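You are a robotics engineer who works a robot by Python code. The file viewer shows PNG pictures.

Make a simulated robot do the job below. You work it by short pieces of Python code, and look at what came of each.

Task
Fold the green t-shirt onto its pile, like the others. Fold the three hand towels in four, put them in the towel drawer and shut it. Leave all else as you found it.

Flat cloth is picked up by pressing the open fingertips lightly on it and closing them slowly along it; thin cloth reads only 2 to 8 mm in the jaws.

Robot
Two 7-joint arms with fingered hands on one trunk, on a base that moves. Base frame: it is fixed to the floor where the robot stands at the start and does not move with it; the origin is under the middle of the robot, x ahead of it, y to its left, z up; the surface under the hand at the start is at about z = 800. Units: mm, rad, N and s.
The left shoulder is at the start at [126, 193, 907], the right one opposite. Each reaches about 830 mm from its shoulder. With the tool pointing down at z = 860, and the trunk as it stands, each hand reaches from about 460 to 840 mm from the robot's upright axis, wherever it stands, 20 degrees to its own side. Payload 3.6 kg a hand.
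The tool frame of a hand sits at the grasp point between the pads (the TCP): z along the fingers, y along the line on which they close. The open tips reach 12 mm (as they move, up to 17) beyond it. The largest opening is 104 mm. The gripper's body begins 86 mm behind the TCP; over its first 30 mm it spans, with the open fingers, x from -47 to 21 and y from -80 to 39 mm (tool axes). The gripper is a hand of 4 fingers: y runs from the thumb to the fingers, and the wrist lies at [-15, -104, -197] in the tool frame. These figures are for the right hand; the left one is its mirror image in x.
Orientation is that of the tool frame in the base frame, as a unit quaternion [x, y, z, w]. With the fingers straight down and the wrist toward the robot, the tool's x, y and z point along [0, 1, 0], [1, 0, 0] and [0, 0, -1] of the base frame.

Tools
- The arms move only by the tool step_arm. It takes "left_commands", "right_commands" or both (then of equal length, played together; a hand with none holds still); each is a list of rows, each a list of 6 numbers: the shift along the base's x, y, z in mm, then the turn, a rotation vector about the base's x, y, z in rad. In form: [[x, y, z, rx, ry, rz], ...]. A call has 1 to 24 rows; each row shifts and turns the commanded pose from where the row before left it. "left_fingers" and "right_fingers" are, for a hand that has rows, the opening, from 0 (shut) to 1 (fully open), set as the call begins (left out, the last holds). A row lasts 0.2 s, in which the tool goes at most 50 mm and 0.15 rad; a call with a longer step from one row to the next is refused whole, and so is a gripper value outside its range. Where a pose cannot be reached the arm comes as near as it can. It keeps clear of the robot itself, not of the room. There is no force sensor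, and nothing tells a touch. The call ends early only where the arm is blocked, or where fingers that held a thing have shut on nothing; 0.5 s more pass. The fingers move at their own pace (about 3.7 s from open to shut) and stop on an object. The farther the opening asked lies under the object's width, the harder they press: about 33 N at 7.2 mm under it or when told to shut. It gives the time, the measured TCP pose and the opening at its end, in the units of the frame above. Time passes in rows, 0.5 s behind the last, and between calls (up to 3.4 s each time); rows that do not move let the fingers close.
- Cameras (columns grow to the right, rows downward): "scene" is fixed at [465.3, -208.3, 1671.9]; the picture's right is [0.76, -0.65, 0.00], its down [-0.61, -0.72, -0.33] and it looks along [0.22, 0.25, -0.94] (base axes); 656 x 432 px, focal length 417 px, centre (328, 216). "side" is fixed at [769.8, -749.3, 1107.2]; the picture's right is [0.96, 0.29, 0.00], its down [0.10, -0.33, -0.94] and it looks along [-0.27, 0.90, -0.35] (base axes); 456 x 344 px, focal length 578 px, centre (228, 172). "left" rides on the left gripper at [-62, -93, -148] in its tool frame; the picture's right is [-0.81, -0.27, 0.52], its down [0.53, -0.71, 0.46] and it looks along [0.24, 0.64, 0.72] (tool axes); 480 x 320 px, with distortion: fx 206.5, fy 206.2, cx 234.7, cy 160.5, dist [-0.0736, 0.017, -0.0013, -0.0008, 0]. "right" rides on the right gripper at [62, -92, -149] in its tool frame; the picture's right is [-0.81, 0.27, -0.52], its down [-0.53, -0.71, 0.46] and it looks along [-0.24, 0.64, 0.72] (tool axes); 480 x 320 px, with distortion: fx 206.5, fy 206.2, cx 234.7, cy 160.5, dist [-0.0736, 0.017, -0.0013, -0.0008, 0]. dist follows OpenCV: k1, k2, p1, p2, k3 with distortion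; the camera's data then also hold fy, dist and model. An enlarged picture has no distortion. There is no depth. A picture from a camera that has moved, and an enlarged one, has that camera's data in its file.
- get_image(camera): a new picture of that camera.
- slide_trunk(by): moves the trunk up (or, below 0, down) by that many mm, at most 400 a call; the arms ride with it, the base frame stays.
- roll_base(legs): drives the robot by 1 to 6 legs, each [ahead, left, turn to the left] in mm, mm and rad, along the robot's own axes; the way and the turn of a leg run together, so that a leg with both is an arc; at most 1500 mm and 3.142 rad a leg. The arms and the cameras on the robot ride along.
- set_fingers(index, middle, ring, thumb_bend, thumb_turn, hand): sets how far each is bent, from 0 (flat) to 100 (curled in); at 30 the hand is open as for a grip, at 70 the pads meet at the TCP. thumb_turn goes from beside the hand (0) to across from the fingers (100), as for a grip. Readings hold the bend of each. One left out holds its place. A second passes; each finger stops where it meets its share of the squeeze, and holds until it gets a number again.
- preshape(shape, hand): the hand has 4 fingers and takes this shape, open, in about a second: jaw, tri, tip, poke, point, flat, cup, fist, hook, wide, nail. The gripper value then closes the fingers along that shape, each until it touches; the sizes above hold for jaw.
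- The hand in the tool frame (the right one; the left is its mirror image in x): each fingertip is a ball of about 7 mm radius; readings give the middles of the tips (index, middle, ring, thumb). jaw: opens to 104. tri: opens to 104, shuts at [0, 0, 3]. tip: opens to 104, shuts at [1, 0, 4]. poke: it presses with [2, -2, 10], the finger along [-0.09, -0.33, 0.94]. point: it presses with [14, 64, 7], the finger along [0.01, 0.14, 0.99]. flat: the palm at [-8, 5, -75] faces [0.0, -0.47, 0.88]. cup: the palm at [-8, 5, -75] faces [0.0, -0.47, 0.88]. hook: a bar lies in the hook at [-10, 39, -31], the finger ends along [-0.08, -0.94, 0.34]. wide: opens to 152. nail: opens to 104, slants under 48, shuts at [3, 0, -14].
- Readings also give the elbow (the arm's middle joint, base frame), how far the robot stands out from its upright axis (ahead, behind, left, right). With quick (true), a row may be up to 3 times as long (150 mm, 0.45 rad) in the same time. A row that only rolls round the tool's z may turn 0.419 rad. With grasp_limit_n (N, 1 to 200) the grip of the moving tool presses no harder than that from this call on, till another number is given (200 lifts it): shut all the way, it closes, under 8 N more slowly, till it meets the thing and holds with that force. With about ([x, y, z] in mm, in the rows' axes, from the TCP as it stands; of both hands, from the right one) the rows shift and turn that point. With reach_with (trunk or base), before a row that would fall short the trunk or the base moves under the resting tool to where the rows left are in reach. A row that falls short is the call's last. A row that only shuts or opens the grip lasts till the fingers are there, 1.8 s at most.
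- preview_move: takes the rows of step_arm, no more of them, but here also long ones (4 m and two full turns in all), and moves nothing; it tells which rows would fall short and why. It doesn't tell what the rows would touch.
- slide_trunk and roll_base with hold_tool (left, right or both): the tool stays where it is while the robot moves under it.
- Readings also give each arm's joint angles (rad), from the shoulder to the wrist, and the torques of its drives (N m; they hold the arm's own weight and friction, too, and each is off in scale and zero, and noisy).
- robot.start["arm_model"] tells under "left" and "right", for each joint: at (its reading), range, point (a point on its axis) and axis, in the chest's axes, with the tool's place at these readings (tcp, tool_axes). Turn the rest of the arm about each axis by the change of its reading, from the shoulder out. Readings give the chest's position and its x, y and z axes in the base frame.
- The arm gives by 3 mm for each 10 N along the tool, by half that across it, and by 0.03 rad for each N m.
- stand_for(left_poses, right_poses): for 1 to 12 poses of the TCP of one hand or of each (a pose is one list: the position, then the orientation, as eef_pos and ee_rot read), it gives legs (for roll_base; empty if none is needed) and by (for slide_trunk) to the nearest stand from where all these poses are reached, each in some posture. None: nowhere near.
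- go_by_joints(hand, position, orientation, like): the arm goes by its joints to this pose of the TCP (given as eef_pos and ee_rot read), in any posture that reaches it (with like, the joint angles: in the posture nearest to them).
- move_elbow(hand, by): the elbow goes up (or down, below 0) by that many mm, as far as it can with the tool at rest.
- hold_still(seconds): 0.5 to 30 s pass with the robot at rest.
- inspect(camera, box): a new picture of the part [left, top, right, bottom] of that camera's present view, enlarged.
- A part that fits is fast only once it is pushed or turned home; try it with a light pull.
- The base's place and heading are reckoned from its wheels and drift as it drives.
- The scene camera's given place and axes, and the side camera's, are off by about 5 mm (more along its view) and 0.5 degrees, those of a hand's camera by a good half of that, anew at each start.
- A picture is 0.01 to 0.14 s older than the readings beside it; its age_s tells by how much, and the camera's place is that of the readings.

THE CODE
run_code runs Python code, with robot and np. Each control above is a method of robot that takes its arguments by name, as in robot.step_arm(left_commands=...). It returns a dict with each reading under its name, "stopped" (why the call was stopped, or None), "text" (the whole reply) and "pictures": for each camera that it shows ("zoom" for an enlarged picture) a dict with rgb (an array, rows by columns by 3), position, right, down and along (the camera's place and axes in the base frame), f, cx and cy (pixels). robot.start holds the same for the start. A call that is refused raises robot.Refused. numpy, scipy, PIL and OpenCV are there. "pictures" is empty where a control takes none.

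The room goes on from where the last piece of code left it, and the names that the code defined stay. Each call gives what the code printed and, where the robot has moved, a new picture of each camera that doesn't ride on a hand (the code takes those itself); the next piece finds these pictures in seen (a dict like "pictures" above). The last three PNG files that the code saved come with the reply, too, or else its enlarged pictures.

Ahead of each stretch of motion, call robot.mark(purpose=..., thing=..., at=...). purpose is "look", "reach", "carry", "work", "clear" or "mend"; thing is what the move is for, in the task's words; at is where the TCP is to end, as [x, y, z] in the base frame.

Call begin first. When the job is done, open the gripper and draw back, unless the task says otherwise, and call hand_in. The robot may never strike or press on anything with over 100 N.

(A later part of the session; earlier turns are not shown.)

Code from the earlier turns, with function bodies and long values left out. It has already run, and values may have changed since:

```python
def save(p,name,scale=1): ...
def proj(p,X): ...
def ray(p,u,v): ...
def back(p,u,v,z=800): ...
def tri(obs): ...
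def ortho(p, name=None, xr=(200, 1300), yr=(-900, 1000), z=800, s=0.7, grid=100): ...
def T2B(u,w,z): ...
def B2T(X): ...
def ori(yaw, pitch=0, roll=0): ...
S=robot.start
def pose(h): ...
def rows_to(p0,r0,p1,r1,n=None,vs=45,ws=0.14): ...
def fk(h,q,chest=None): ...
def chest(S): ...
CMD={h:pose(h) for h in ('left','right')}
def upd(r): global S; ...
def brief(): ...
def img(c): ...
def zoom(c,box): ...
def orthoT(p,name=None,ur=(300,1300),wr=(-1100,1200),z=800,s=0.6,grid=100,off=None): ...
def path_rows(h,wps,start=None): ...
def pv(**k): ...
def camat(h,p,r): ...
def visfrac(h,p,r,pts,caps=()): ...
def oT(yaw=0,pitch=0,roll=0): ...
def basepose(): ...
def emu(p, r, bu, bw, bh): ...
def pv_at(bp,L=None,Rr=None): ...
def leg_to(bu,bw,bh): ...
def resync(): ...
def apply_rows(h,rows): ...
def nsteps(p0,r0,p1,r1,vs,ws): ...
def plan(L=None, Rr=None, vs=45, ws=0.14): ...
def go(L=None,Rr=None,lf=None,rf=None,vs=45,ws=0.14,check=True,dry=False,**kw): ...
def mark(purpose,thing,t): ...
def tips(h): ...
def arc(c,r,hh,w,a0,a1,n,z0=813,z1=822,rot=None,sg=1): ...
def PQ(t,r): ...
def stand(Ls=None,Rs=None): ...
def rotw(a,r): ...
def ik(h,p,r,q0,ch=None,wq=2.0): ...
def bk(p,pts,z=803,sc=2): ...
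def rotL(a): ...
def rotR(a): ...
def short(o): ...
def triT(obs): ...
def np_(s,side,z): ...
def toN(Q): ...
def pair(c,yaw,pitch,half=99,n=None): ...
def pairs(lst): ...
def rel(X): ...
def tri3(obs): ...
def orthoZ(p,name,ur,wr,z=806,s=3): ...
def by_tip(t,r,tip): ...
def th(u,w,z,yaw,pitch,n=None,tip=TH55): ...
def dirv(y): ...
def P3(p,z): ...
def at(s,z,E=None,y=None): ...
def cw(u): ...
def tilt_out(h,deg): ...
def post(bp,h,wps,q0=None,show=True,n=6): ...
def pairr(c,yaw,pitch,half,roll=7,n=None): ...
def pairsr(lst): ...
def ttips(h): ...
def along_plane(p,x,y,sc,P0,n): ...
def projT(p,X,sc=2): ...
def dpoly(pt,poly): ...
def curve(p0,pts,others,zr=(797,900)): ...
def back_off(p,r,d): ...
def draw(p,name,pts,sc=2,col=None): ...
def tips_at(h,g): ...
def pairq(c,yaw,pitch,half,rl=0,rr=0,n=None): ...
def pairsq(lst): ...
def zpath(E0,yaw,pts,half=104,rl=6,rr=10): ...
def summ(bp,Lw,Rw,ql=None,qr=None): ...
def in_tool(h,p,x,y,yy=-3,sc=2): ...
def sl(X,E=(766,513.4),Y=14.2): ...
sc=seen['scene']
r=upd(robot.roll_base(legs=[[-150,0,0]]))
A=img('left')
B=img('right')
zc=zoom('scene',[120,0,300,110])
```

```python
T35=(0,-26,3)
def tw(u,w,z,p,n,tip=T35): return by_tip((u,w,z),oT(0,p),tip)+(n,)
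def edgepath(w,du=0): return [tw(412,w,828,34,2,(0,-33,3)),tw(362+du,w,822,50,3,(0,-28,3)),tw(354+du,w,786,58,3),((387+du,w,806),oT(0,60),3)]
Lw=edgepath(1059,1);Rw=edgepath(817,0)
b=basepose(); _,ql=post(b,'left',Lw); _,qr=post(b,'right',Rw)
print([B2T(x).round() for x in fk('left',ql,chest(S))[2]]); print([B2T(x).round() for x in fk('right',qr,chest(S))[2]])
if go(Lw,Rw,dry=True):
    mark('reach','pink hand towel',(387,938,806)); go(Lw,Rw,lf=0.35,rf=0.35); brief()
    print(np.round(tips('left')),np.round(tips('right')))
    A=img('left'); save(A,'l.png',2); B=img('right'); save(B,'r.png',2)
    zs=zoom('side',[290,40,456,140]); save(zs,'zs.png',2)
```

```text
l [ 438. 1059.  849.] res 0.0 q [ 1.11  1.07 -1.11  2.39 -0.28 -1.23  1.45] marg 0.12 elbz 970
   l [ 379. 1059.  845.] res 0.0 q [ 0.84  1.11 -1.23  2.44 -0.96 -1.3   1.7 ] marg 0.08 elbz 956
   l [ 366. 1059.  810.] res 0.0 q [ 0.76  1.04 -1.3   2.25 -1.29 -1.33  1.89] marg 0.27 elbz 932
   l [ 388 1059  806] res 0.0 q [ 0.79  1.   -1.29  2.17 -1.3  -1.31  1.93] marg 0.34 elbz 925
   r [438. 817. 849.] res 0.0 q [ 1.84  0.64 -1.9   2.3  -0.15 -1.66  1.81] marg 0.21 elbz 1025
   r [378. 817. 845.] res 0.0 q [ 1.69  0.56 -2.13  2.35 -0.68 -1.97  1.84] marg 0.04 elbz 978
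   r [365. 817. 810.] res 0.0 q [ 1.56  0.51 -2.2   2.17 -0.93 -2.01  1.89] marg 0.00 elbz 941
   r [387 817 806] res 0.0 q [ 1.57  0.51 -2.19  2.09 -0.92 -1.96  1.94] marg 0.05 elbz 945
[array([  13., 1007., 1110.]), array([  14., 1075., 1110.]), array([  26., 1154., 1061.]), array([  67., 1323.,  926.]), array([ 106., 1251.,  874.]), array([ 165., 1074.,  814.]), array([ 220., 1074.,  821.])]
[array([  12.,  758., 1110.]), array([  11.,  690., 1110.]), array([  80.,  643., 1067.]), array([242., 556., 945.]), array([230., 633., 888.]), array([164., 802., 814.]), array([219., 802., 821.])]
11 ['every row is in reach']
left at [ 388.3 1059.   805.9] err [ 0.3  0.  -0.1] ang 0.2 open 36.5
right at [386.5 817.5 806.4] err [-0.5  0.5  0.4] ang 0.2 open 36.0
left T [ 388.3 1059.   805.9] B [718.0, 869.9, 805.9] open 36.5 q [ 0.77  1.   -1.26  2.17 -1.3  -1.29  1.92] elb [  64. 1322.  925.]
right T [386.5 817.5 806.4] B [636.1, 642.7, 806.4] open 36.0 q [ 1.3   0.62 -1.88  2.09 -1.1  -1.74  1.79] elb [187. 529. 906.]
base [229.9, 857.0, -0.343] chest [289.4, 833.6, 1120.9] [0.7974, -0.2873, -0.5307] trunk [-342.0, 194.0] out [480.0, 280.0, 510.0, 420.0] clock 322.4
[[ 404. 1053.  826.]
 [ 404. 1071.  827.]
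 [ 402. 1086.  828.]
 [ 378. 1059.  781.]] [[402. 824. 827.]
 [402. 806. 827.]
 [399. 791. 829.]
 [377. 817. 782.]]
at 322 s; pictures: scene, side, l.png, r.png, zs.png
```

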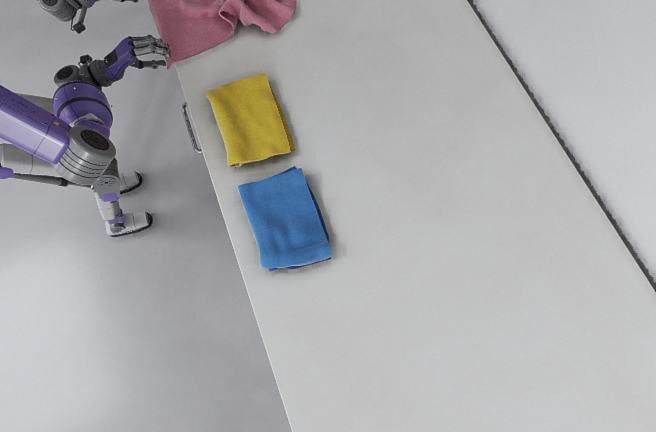

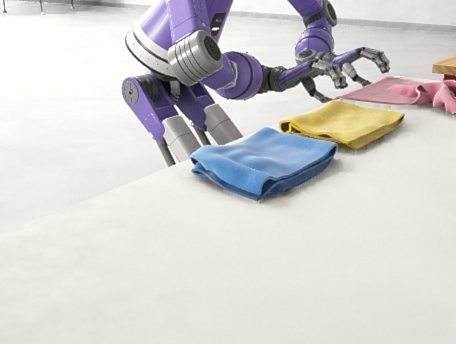

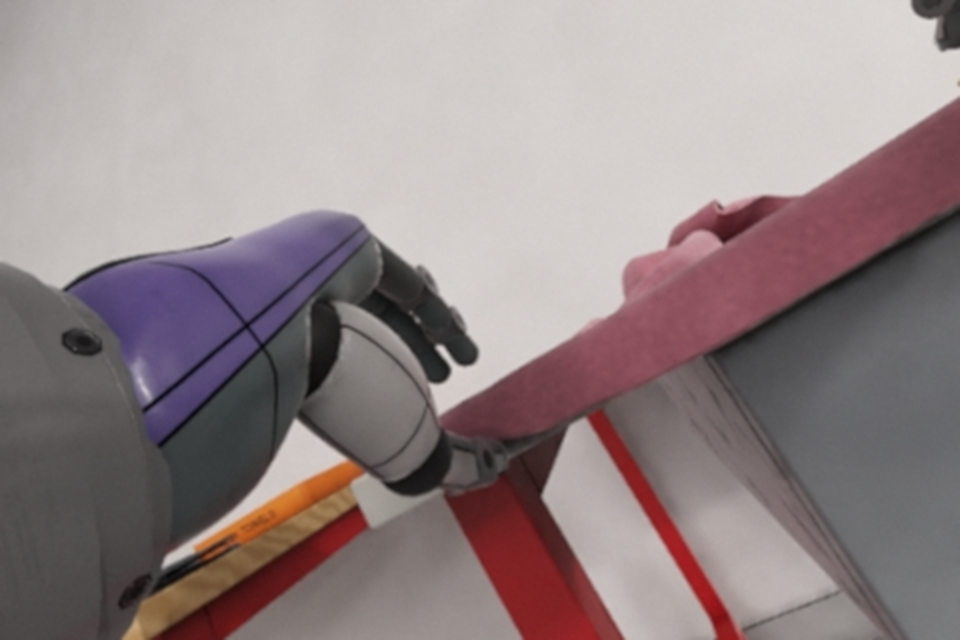

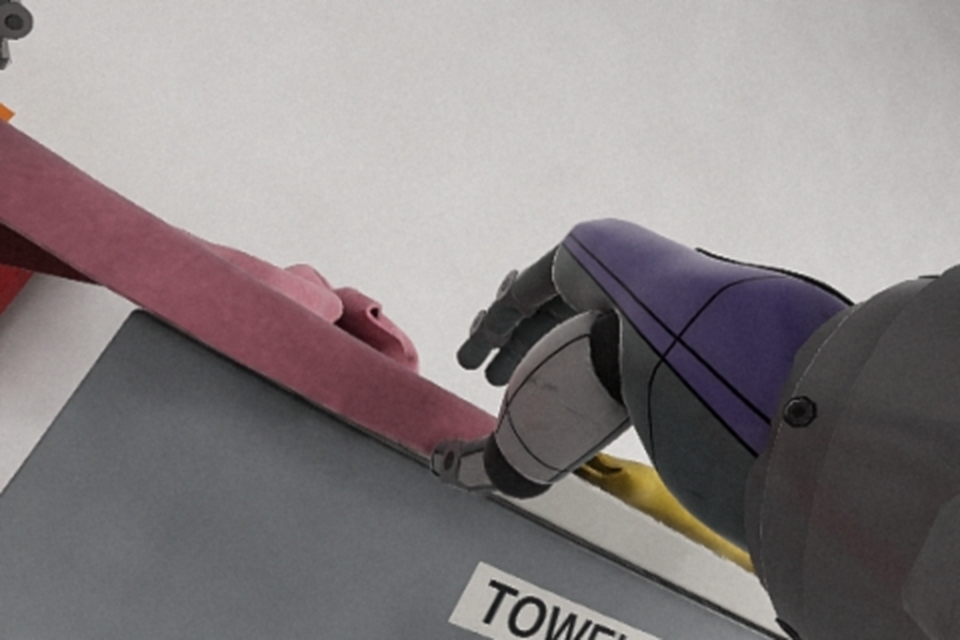

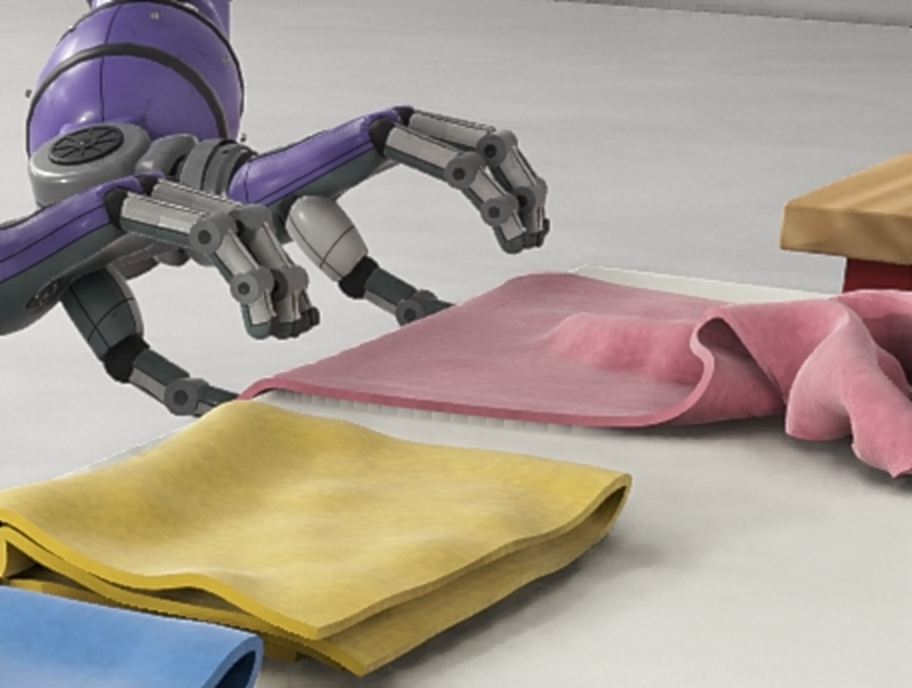

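```python
zc=zoom('scene',[120,0,220,80]); save(zc,'zc.png',2)
za=zoom('left',[200,160,320,260]); save(za,'za.png',2); zb=zoom('right',[170,170,290,260]); save(zb,'zb.png',2)
print(B2T(np.array(A['position'])),B2T(np.array(B['position'])))
for u in (378,385,392): print(u,[along_plane(A,x,y,2,(u,1000,800),(1,0,0)).tolist() for x,y in [(510,442),(600,402),(705,352)]],[along_plane(B,x,y,2,(u,1000,800),(1,0,0)).tolist() for x,y in [(100,285),(300,397),(428,456)]])
```

```text
[213.16899439 996.90825547 800.        ] [211.34544675 879.85666568 800.7       ]
378 [[378.0, 1050.1, 782.6], [378.0, 1010.9, 779.2], [378.0, 969.2, 776.2]] [[378.0, 956.0, 774.9], [378.0, 878.7, 775.0], [378.0, 823.0, 778.4]]
385 [[385.0, 1052.3, 781.9], [385.0, 1011.4, 778.3], [385.0, 968.1, 775.2]] [[385.0, 959.2, 773.8], [385.0, 878.7, 774.0], [385.0, 820.6, 777.5]]
392 [[392.0, 1054.6, 781.1], [392.0, 1012.0, 777.5], [392.0, 966.9, 774.2]] [[392.0, 962.4, 772.7], [392.0, 878.6, 772.9], [392.0, 818.2, 776.6]]
at 322 s; pictures: zc.png, za.png, zb.png
```

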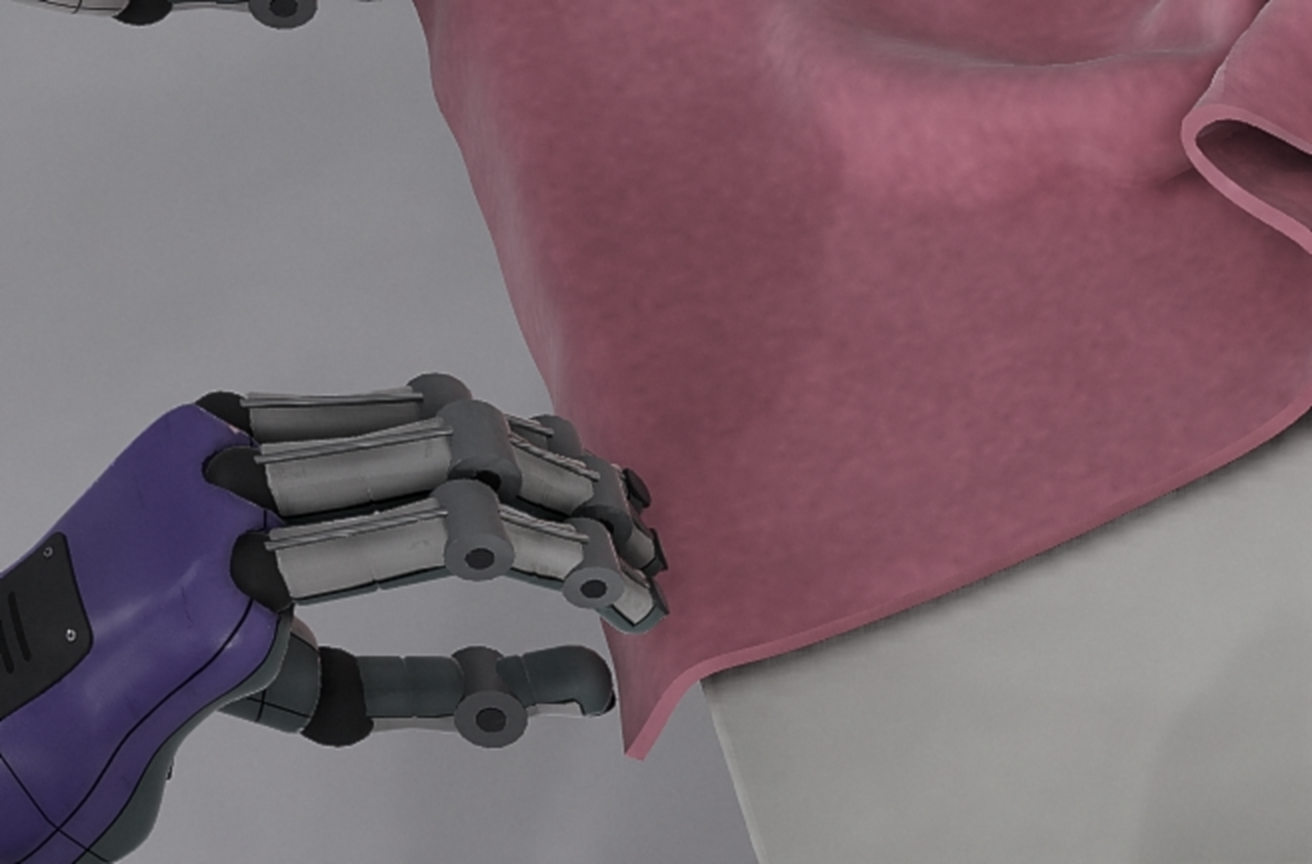

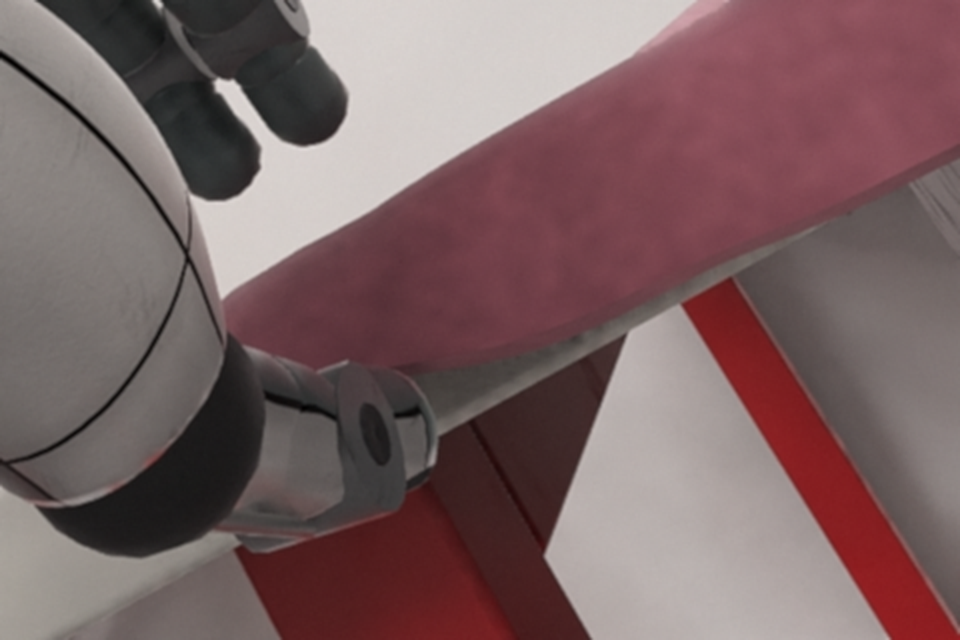

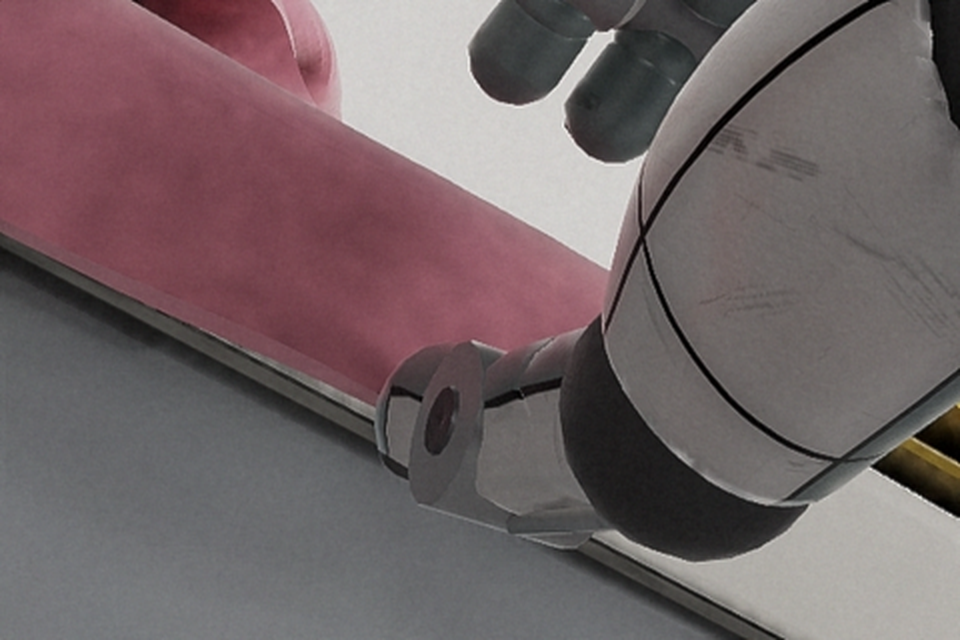

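```python
T50=(0,-34,3)
def scoop(w,du=0,dz=0): return [tw(377+du,w,765+dz,60,3,T50),tw(394+du,w,766+dz,60,2,T50),tw(391+du,w,779+dz,60,2,T50),tw(387+du,w,792,60,2,T50)]
Lw=scoop(1059,-1,3);Rw=scoop(817,0,0)
summ(basepose(),Lw,Rw)
if go(Lw,Rw,dry=True):
    go(Lw,Rw,lf=0.5,rf=0.5)
    print(np.round(tips('left')),np.round(tips('right')))
    zc=zoom('scene',[120,0,220,80]); save(zc,'zc.png',1)
    za=zoom('left',[200,160,320,260]); save(za,'za.png',2); zb=zoom('right',[170,170,290,260]); save(zb,'zb.png',2)
```

```text
L res 0.0 marg [0.37 0.4  0.35 0.31] elb min 919
  R res 0.0 marg [0.29 0.32 0.31 0.3 ] elb min 904
9 ['every row is in reach']
left at [ 401.5 1058.9  821.9] err [ 1.1 -0.1 -1. ] ang 0.4 open 50.0
right at [401.  817.7 822.7] err [-0.4  0.7 -0.2] ang 0.2 open 50.5
[[ 422. 1052.  848.]
 [ 422. 1070.  848.]
 [ 419. 1086.  851.]
 [ 387. 1059.  791.]] [[421. 823. 850.]
 [421. 806. 849.]
 [418. 790. 850.]
 [387. 818. 792.]]
at 325 s; pictures: scene, side, zc.png, za.png, zb.png
```

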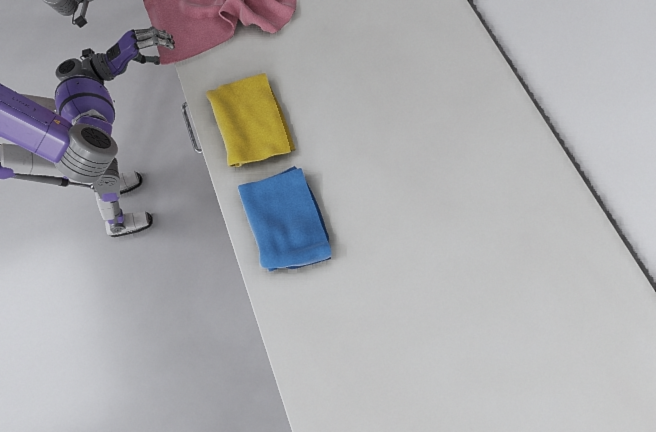

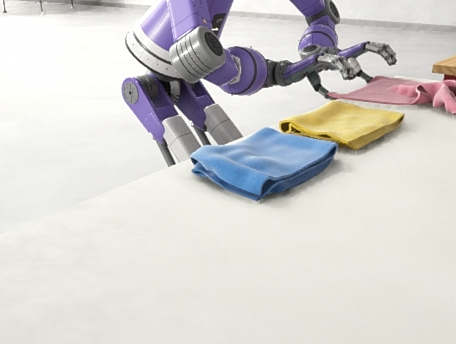

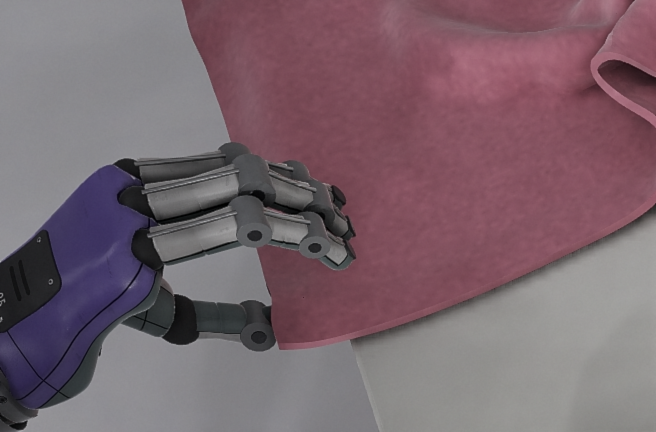

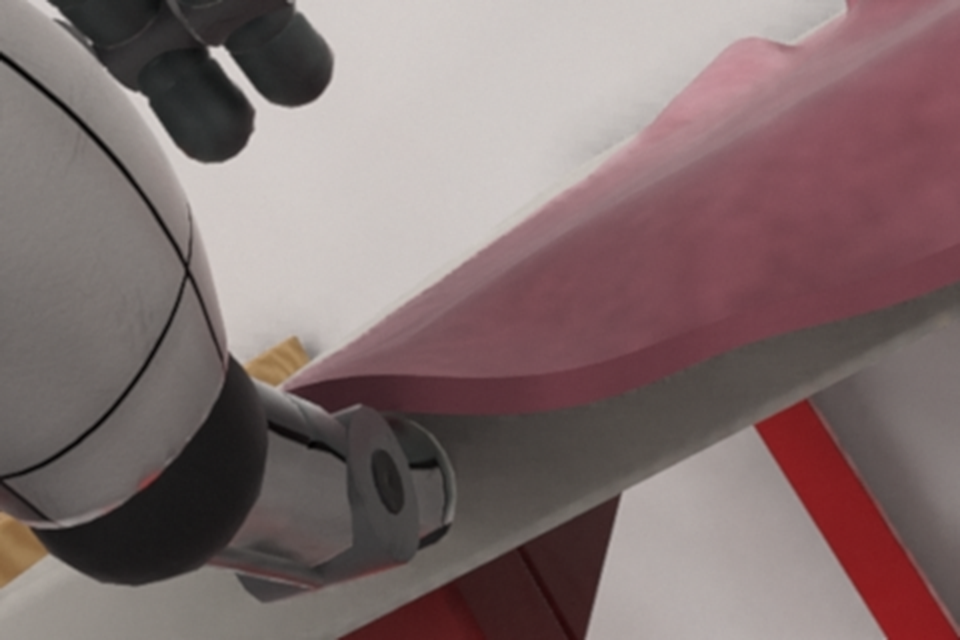

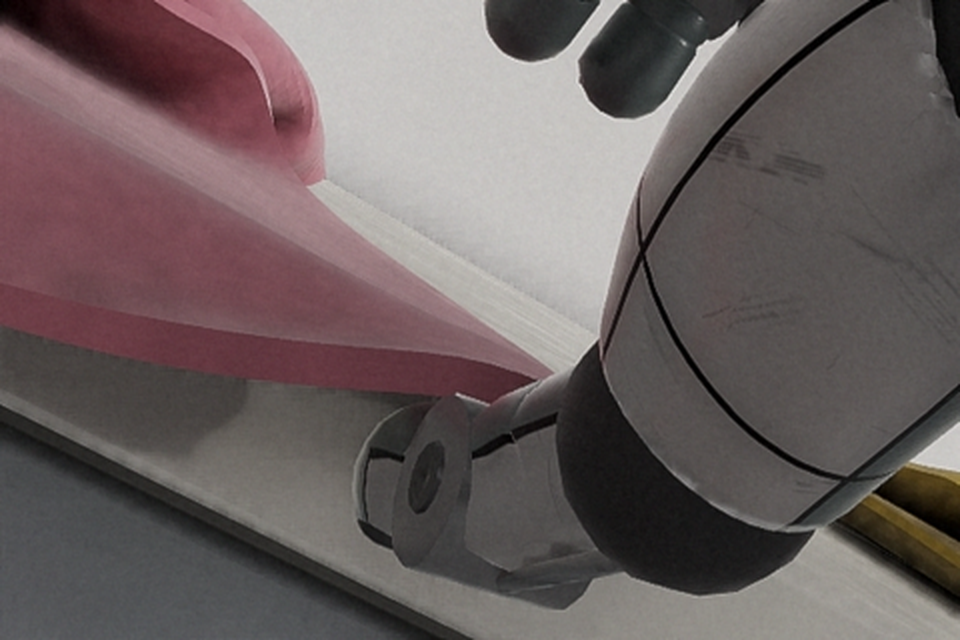

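```python
go([((387.5,1059,806),oT(0,60),8),((387.5,1059,806),oT(0,60),3)],[((388,817,806),oT(0,60),8),((388,817,806),oT(0,60),3)],lf=0,rf=0)
print(ttips('left'),ttips('right'))
zc=zoom('scene',[120,0,220,80]); save(zc,'zc.png',1)
za=zoom('left',[200,160,320,260]); save(za,'za.png',2); zb=zoom('right',[170,170,290,260]); save(zb,'zb.png',2)
```

```text
left at [ 388.3 1059.   806.2] err [0.8 0.  0.2] ang 0.2 open 0.0
right at [387.  817.7 806.3] err [-1.   0.7  0.3] ang 0.2 open 0.0
[[-6.6  4.8  5.5]
 [10.7  2.5  6.6]
 [26.9 -0.2  0.7]
 [-0.4 -9.2  3.9]] [[  8.5   2.9   4.2]
 [-10.    3.6   5. ]
 [-27.5  -0.7   0.8]
 [ -2.4  -7.8   2.9]]
at 327 s; pictures: scene, side, zc.png, za.png, zb.png
```

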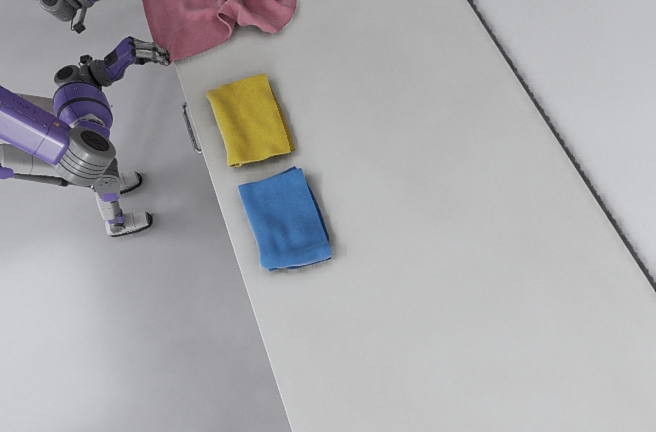

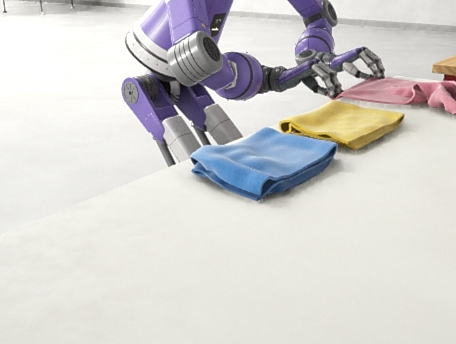

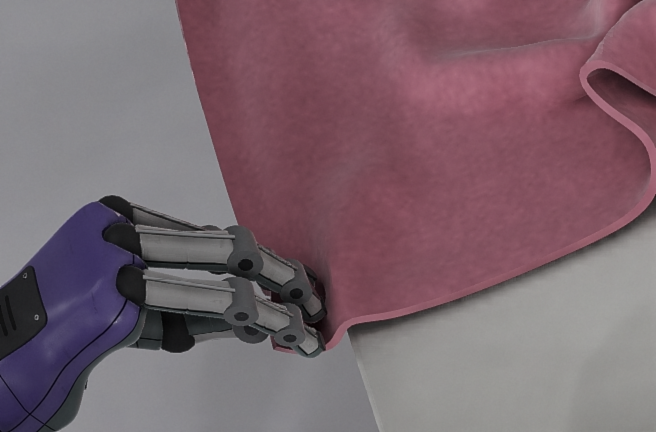

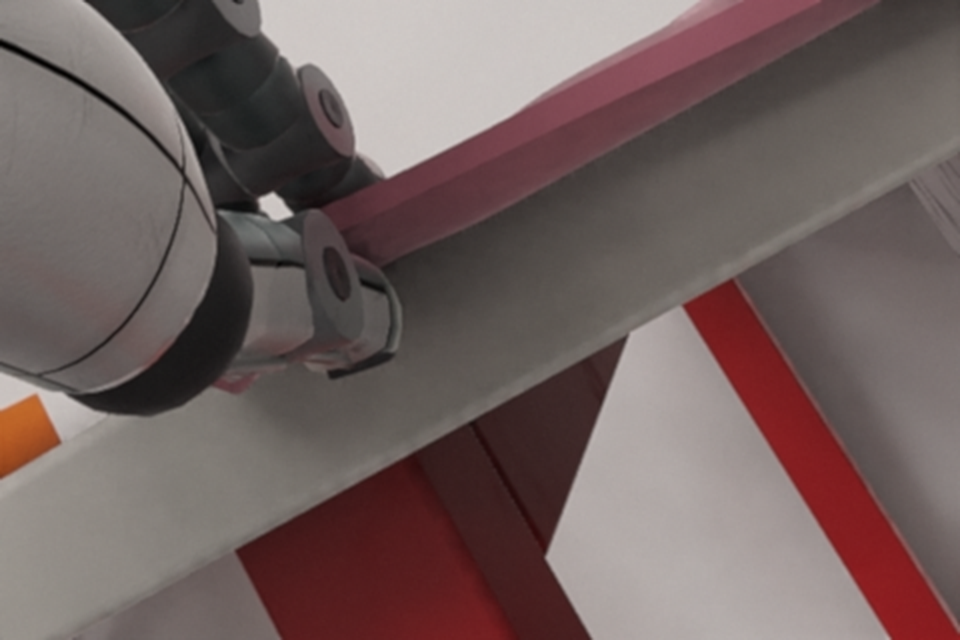

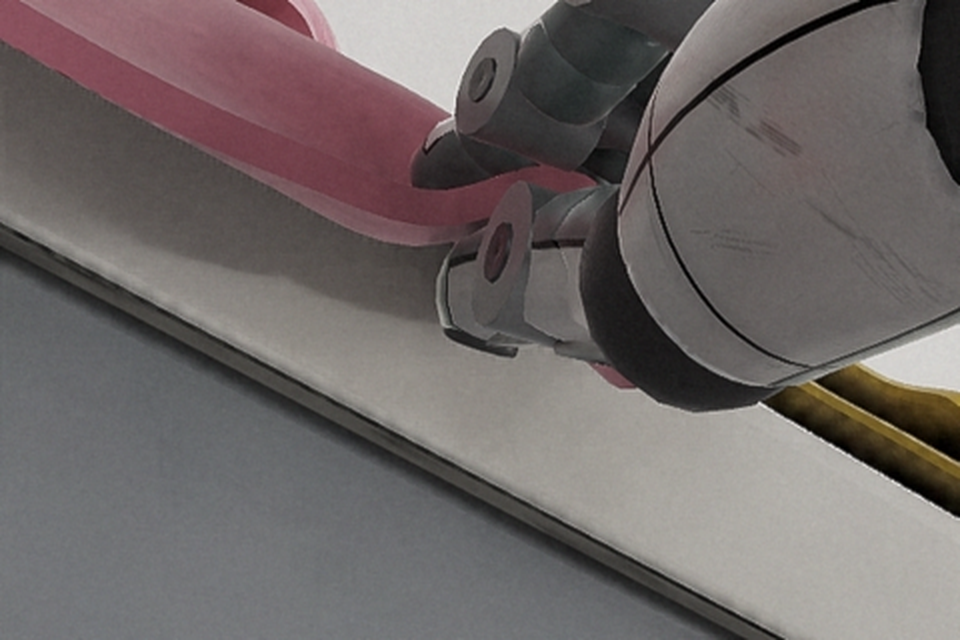

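```python
Lw,Rw=pairsq([((388,938,835),0,56,121,0,0,2),((425,935,900),-2,44,121,1,1,2),((475,925,1020),-6,28,121,2,2,3),((495,915,1160),-10,17,121,3,3,3),((497,910,1300),-13,12,121,4,4,4)])
b=basepose(); post(b,'left',Lw); post(b,'right',Rw)
if go(Lw,Rw,dry=True):
    mark('work','pink hand towel',(497,910,1300)); go(Lw,Rw); brief(); print(ttips('left')[3],ttips('right')[3])
    A=img('left'); save(A,'l.png',2); B=img('right'); save(B,'r.png',2)
```

```text
l [ 388. 1059.  835.] res 0.0 q [ 0.81  1.06 -1.23  2.32 -1.14 -1.28  1.8 ] marg 0.19 elbz 941
   l [ 429. 1056.  900.] res 0.0 q [ 1.09  1.14 -1.09  2.49 -0.45 -1.21  1.52] marg 0.02 elbz 984
   l [ 488. 1045. 1020.] res 0.0 q [ 1.66  1.03 -0.89  2.32  0.6  -1.31  1.06] marg 0.20 elbz 1044
   l [ 516. 1034. 1160.] res 0.0 q [ 2.11  0.76 -0.82  1.85  1.08 -1.59  0.73] marg 0.41 elbz 1124
   l [ 524. 1028. 1300.] res 0.0 q [ 2.5   0.49 -0.83  1.24  1.19 -1.76  0.45] marg 0.24 elbz 1231
   r [388. 817. 835.] res 0.0 q [ 1.35  0.66 -1.83  2.24 -0.98 -1.73  1.69] marg 0.28 elbz 917
   r [421. 814. 900.] res 0.0 q [ 1.52  0.68 -1.58  2.42 -0.47 -1.74  1.52] marg 0.09 elbz 959
   r [ 462.  805. 1020.] res 0.0 q [ 1.81  0.6  -1.1   2.33  0.36 -1.88  1.31] marg 0.13 elbz 1036
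   r [ 474.  796. 1160.] res 0.0 q [ 2.22  0.49 -0.94  1.96  0.86 -2.01  1.22] marg 0.00 elbz 1151
   r [ 470.  792. 1300.] res 0.0 q [ 2.64  0.38 -1.02  1.45  1.11 -2.01  1.07] marg 0.00 elbz 1268
15 ['every row is in reach']
left at [ 525.1 1027.6 1299.5] err [ 0.9 -0.3 -0.5] ang 0.2 open 0.0
right at [ 469.4  793.6 1299.3] err [-0.4  1.5 -0.7] ang 0.2 open 0.0
left T [ 525.1 1027.6 1299.5] B [836.6, 794.8, 1299.5] open 0.0 q [ 2.5   0.49 -0.82  1.25  1.19 -1.77  0.45] elb [ 274. 1202. 1231.]
right T [ 469.4  793.6 1299.3] B [706.3, 592.6, 1299.3] open 0.0 q [ 2.72  0.41 -1.15  1.45  1.21 -1.93  1.11] elb [ 251.  587. 1284.]
base [229.9, 857.0, -0.343] chest [289.9, 833.5, 1120.5] [0.797, -0.2872, -0.5313] trunk [-342.0, 194.0] out [630.0, 280.0, 400.0, 370.0] clock 331.0
[-0.4 -9.2  3.9] [-2.4 -7.8  2.9]
at 331 s; pictures: scene, side, l.png, r.png
```

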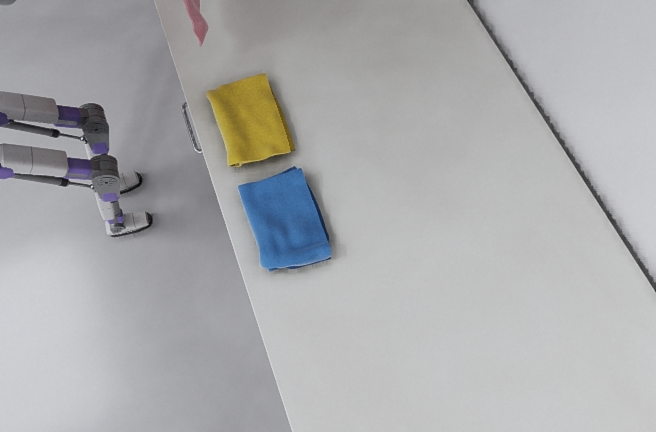

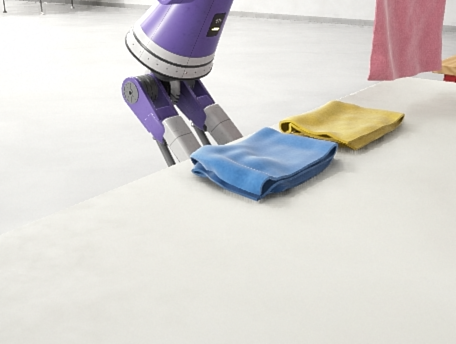

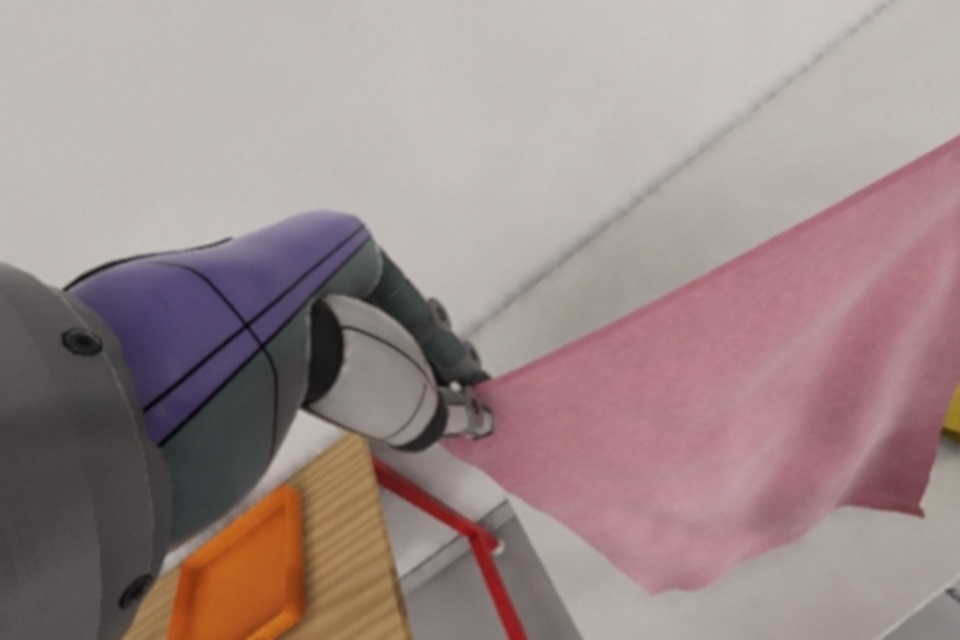

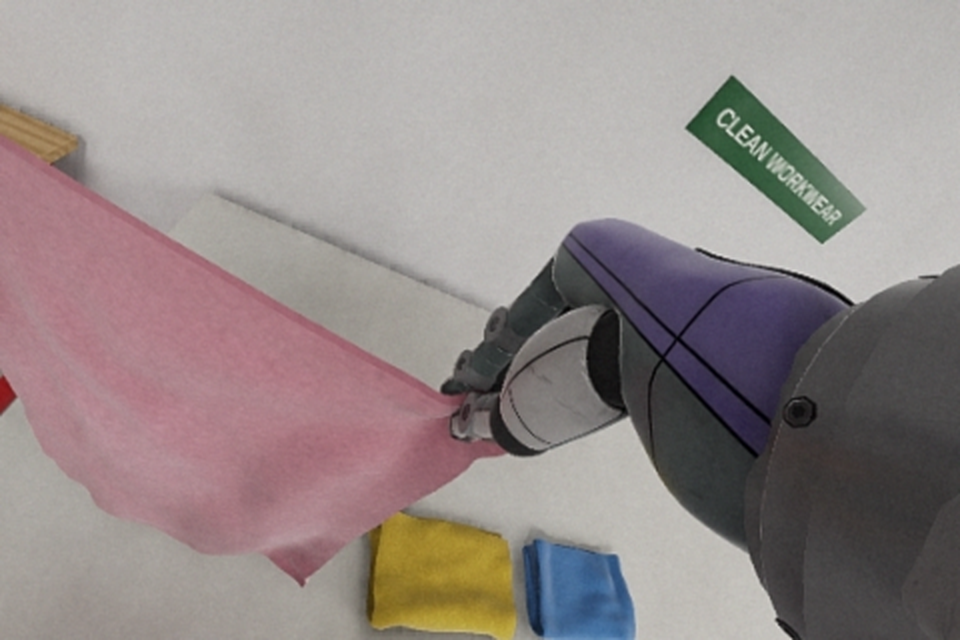

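```python
print('BR',triT([(A,924,517),(B,304,586)]),tri3([(A,924,517,2),(seen['side'],368,80,1)]),tri3([(seen['scene'],201,46,1),(seen['side'],368,80,1)]))
print('BL',tri3([(A,652,594,2),(seen['side'],441,70,1)]))
Y=-13; d=np.array([np.cos(np.radians(Y)),np.sin(np.radians(Y))]); Ep=np.array([468,915]); E0=Ep+28*d
out_=[(-3,1283,12,1),(-16,1257,12,2),(5,1237,12,1),(64,1201,14,2),(134,1143,16,2),(195,1075,20,2),(228,1008,22,2)]
back_=[(200,1003,23,2),(150,960,25,2),(100,915,28,2),(60,877,30,2),(35,852,32,2),(24,840,32,2),(13,827,36,3),(0,847,30,3),(8,885,20,2)]
L1,R1=zpath(E0,Y,out_,121,4,4); L2,R2=zpath(Ep,Y,back_,121,4,4)
summ(basepose(),L1+L2,R1+R2); go(L1,R1,dry=True); go(L1+L2,R1+R2,dry=True)
```

```text
BR (array([461.4, 775.7, 888.1]), array([22., 22.])) (array([454.9, 777.6, 848.3]), array([8.7, 8.7])) (array([481.6, 744.1, 857.1]), array([3.5, 3.5]))
BL (array([ 544.1, 1042.5,  840.3]), array([1.8, 1.8]))
  L res 0.0 marg [0.24 0.24 0.3  0.46 0.68 0.75 0.68 0.89 0.92 0.68 0.54 0.48 0.46 0.45
 0.36 0.39] elb min 924
  R res 0.0 marg [0.07 0.06 0.11 0.26 0.47 0.7  0.84 0.71 0.61 0.46 0.36 0.32 0.3  0.25
 0.22 0.23] elb min 987
14 ['every row is in reach']
34 ['every row is in reach']
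at 335 s; pictures: scene, side
```

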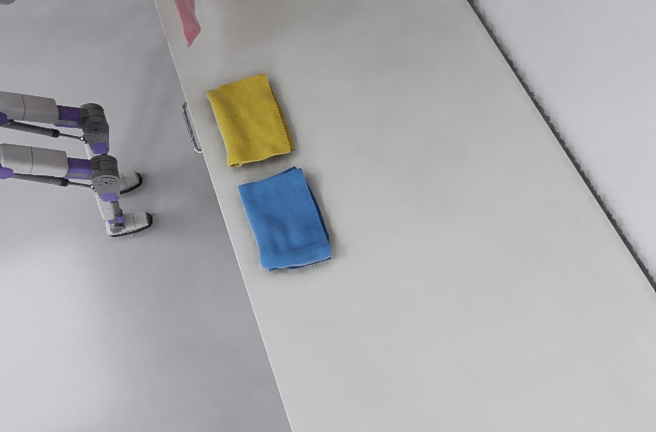

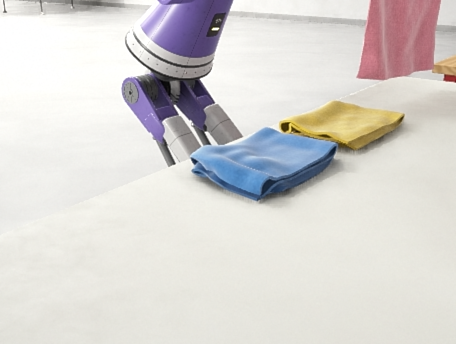

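```python
mark('work','pink hand towel',(717,857,1008)); go(L1,R1); brief()
A=img('left'); B=img('right')
zc=zoom('scene',[150,0,330,110]); save(zc,'zc.png',2)
zs=zoom('side',[320,30,456,130]); save(zs,'zs.png',2); save(A,'l.png',2)
```

```text
left at [ 745.2  975.1 1007.3] err [ 0.6 -0.2 -0.7] ang 0.3 open 0.0
right at [ 689.7  740.3 1007.4] err [-0.5  0.8 -0.6] ang 0.1 open 0.0
left T [ 745.2  975.1 1007.3] B [1026.8, 672.2, 1007.3] open 0.0 q [ 1.97  0.27 -0.93  0.81  0.89 -0.85  0.23] elb [ 321. 1132. 1079.]
right T [ 689.7  740.3 1007.4] B [896.5, 469.2, 1007.4] open 0.0 q [ 2.14  0.5  -1.46  1.31  0.65 -1.14  1.2 ] elb [ 299.  564. 1117.]
base [229.9, 856.9, -0.343] chest [289.5, 833.4, 1121.5] [0.7976, -0.2873, -0.5303] trunk [-342.0, 194.0] out [840.0, 280.0, 330.0, 390.0] clock 338.2
at 339 s; pictures: scene, side, zc.png, zs.png, l.png
```

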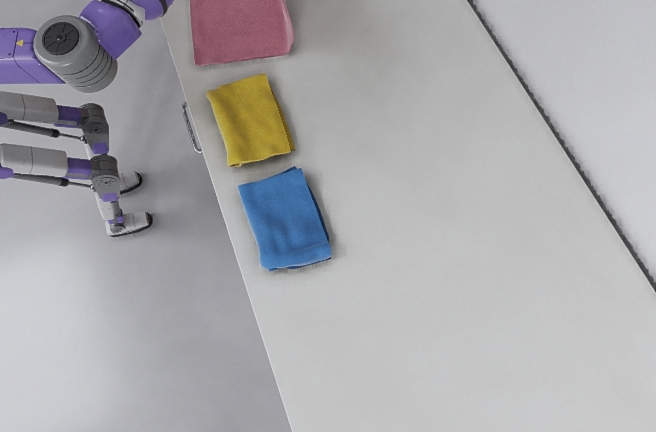

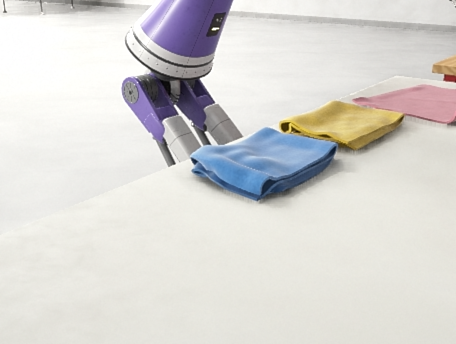

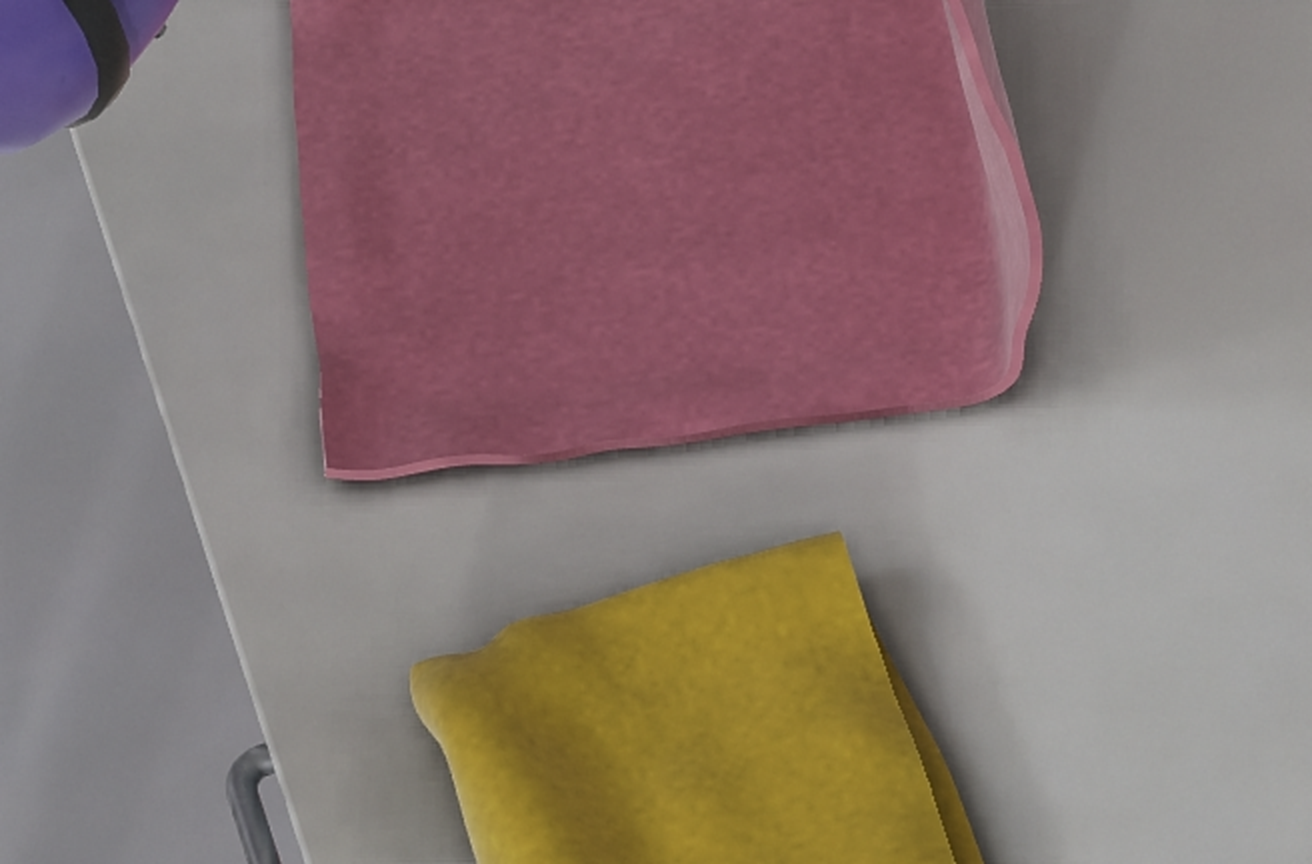

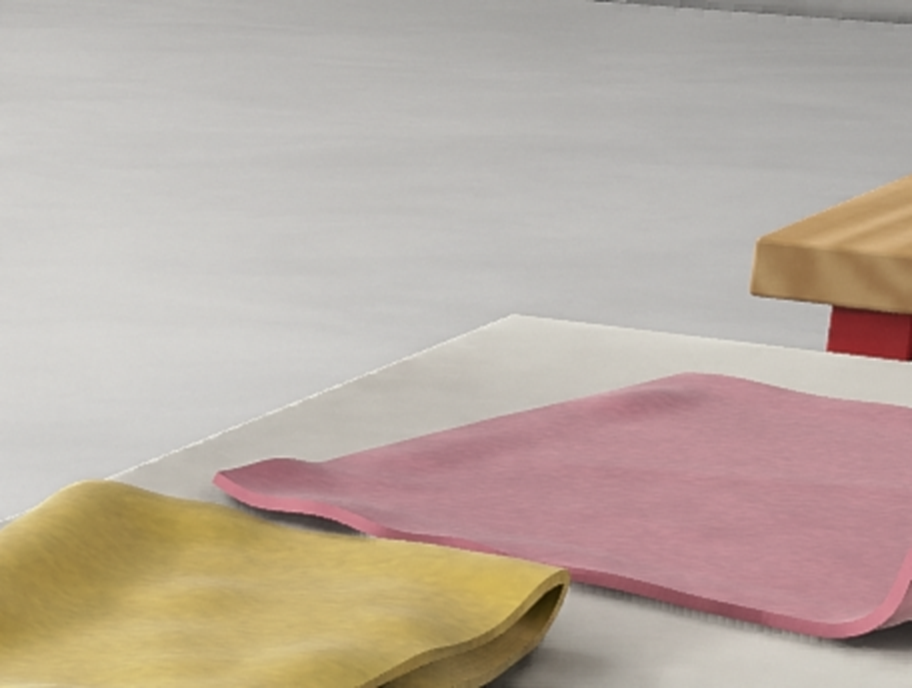

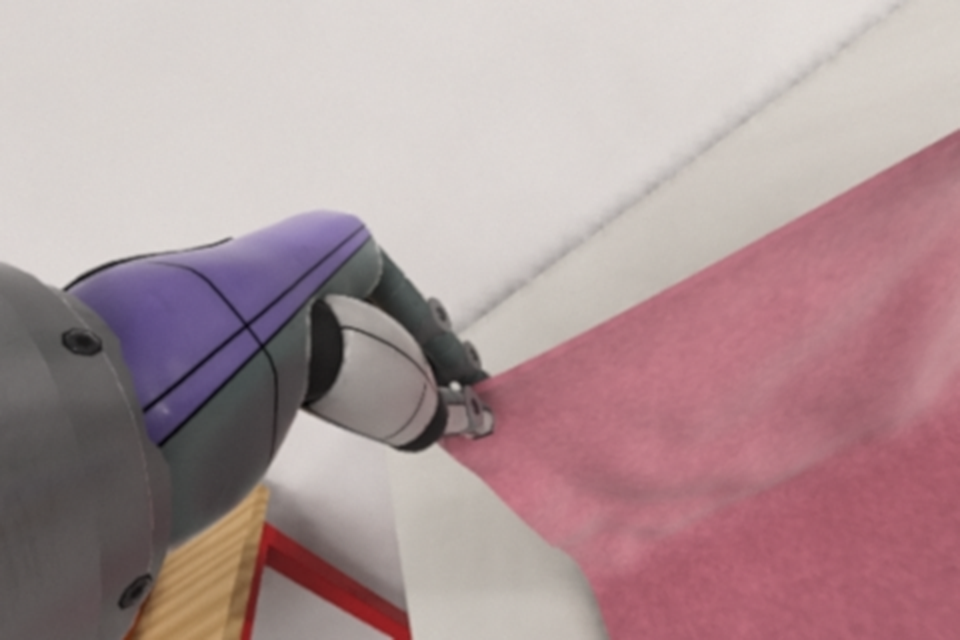

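```python
offp=np.array([2,11,0])
pts=bk(zc,[(326,472)],812).tolist()+bk(zc,[(290,2),(303,260),(560,452),(900,408)],805).tolist(); pts=np.array(pts)+offp; print(pts)
print('corner tri',tri3([(zc,326,472,2),(zs,216,476,2)]))
e=pts[4]-pts[3]; print('long edge yaw',np.degrees(np.arctan2(e[1],e[0]))); e=pts[1]-pts[0]; print('short edge yaw',np.degrees(np.arctan2(e[1],e[0]))-90)
print('left long edge',bk(A,[(606,635),(598,600)],805))
```

```text
[[454.9 750.6 812. ]
 [497.7 967.8 805. ]
 [471.  849.5 805. ]
 [532.6 735.7 805. ]
 [649.  710.6 805. ]]
corner tri (array([450.1, 739.3, 809.6]), array([3.2, 3.2]))
long edge yaw -12.168691410383772
short edge yaw -11.147506886413325
left long edge [[ 726.5 1004.9  805. ]
 [ 747.   997.8  805. ]]
at 339 s; pictures: none, as the robot has not moved
```

```python
Ep=np.array([486.3,900.5]);Y=-11.8
back_=[(200,1002,23,2),(150,959,25,2),(100,914,28,2),(60,876,30,2),(35,852,32,2),(24,840,32,2)]
Lw,Rw=zpath(Ep,Y,back_,121,4,4); summ(basepose(),Lw,Rw)
mark('work','pink hand towel',(499,898,827)); go(Lw,Rw); brief()
A=img('left'); B=img('right'); save(A,'l.png',2); save(B,'r.png',2)
zs=zoom('side',[320,30,456,130]); save(zs,'zs.png',2)
zc=zoom('scene',[150,0,330,110])
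```

```text
L res 0.0 marg [0.81 0.97 0.75 0.6  0.53 0.51] elb min 927
  R res 0.0 marg [0.81 0.71 0.53 0.42 0.37 0.36] elb min 1008
left at [ 535.3 1013.7  840.2] err [ 0.8 -0.4  0.2] ang 0.5 open 0.0
right at [484.1 779.  840. ] err [-0.9  1.9  0. ] ang 0.3 open 0.0
left T [ 535.3 1013.7  840.2] B [841.6, 778.3, 840.2] open 0.0 q [ 1.16  0.85 -0.89  2.    0.09 -0.8   1.06] elb [ 158. 1293.  936.]
right T [484.1 779.  840. ] B [715.4, 574.0, 840.0] open 0.0 q [ 1.74  0.7  -1.72  2.16 -0.09 -1.6   1.81] elb [ 248.  509. 1008.]
base [229.9, 857.0, -0.343] chest [289.6, 833.5, 1120.1] [0.797, -0.2871, -0.5314] trunk [-342.0, 194.0] out [630.0, 280.0, 490.0, 440.0] clock 341.7
at 342 s; pictures: scene, side, l.png, r.png, zs.png
```

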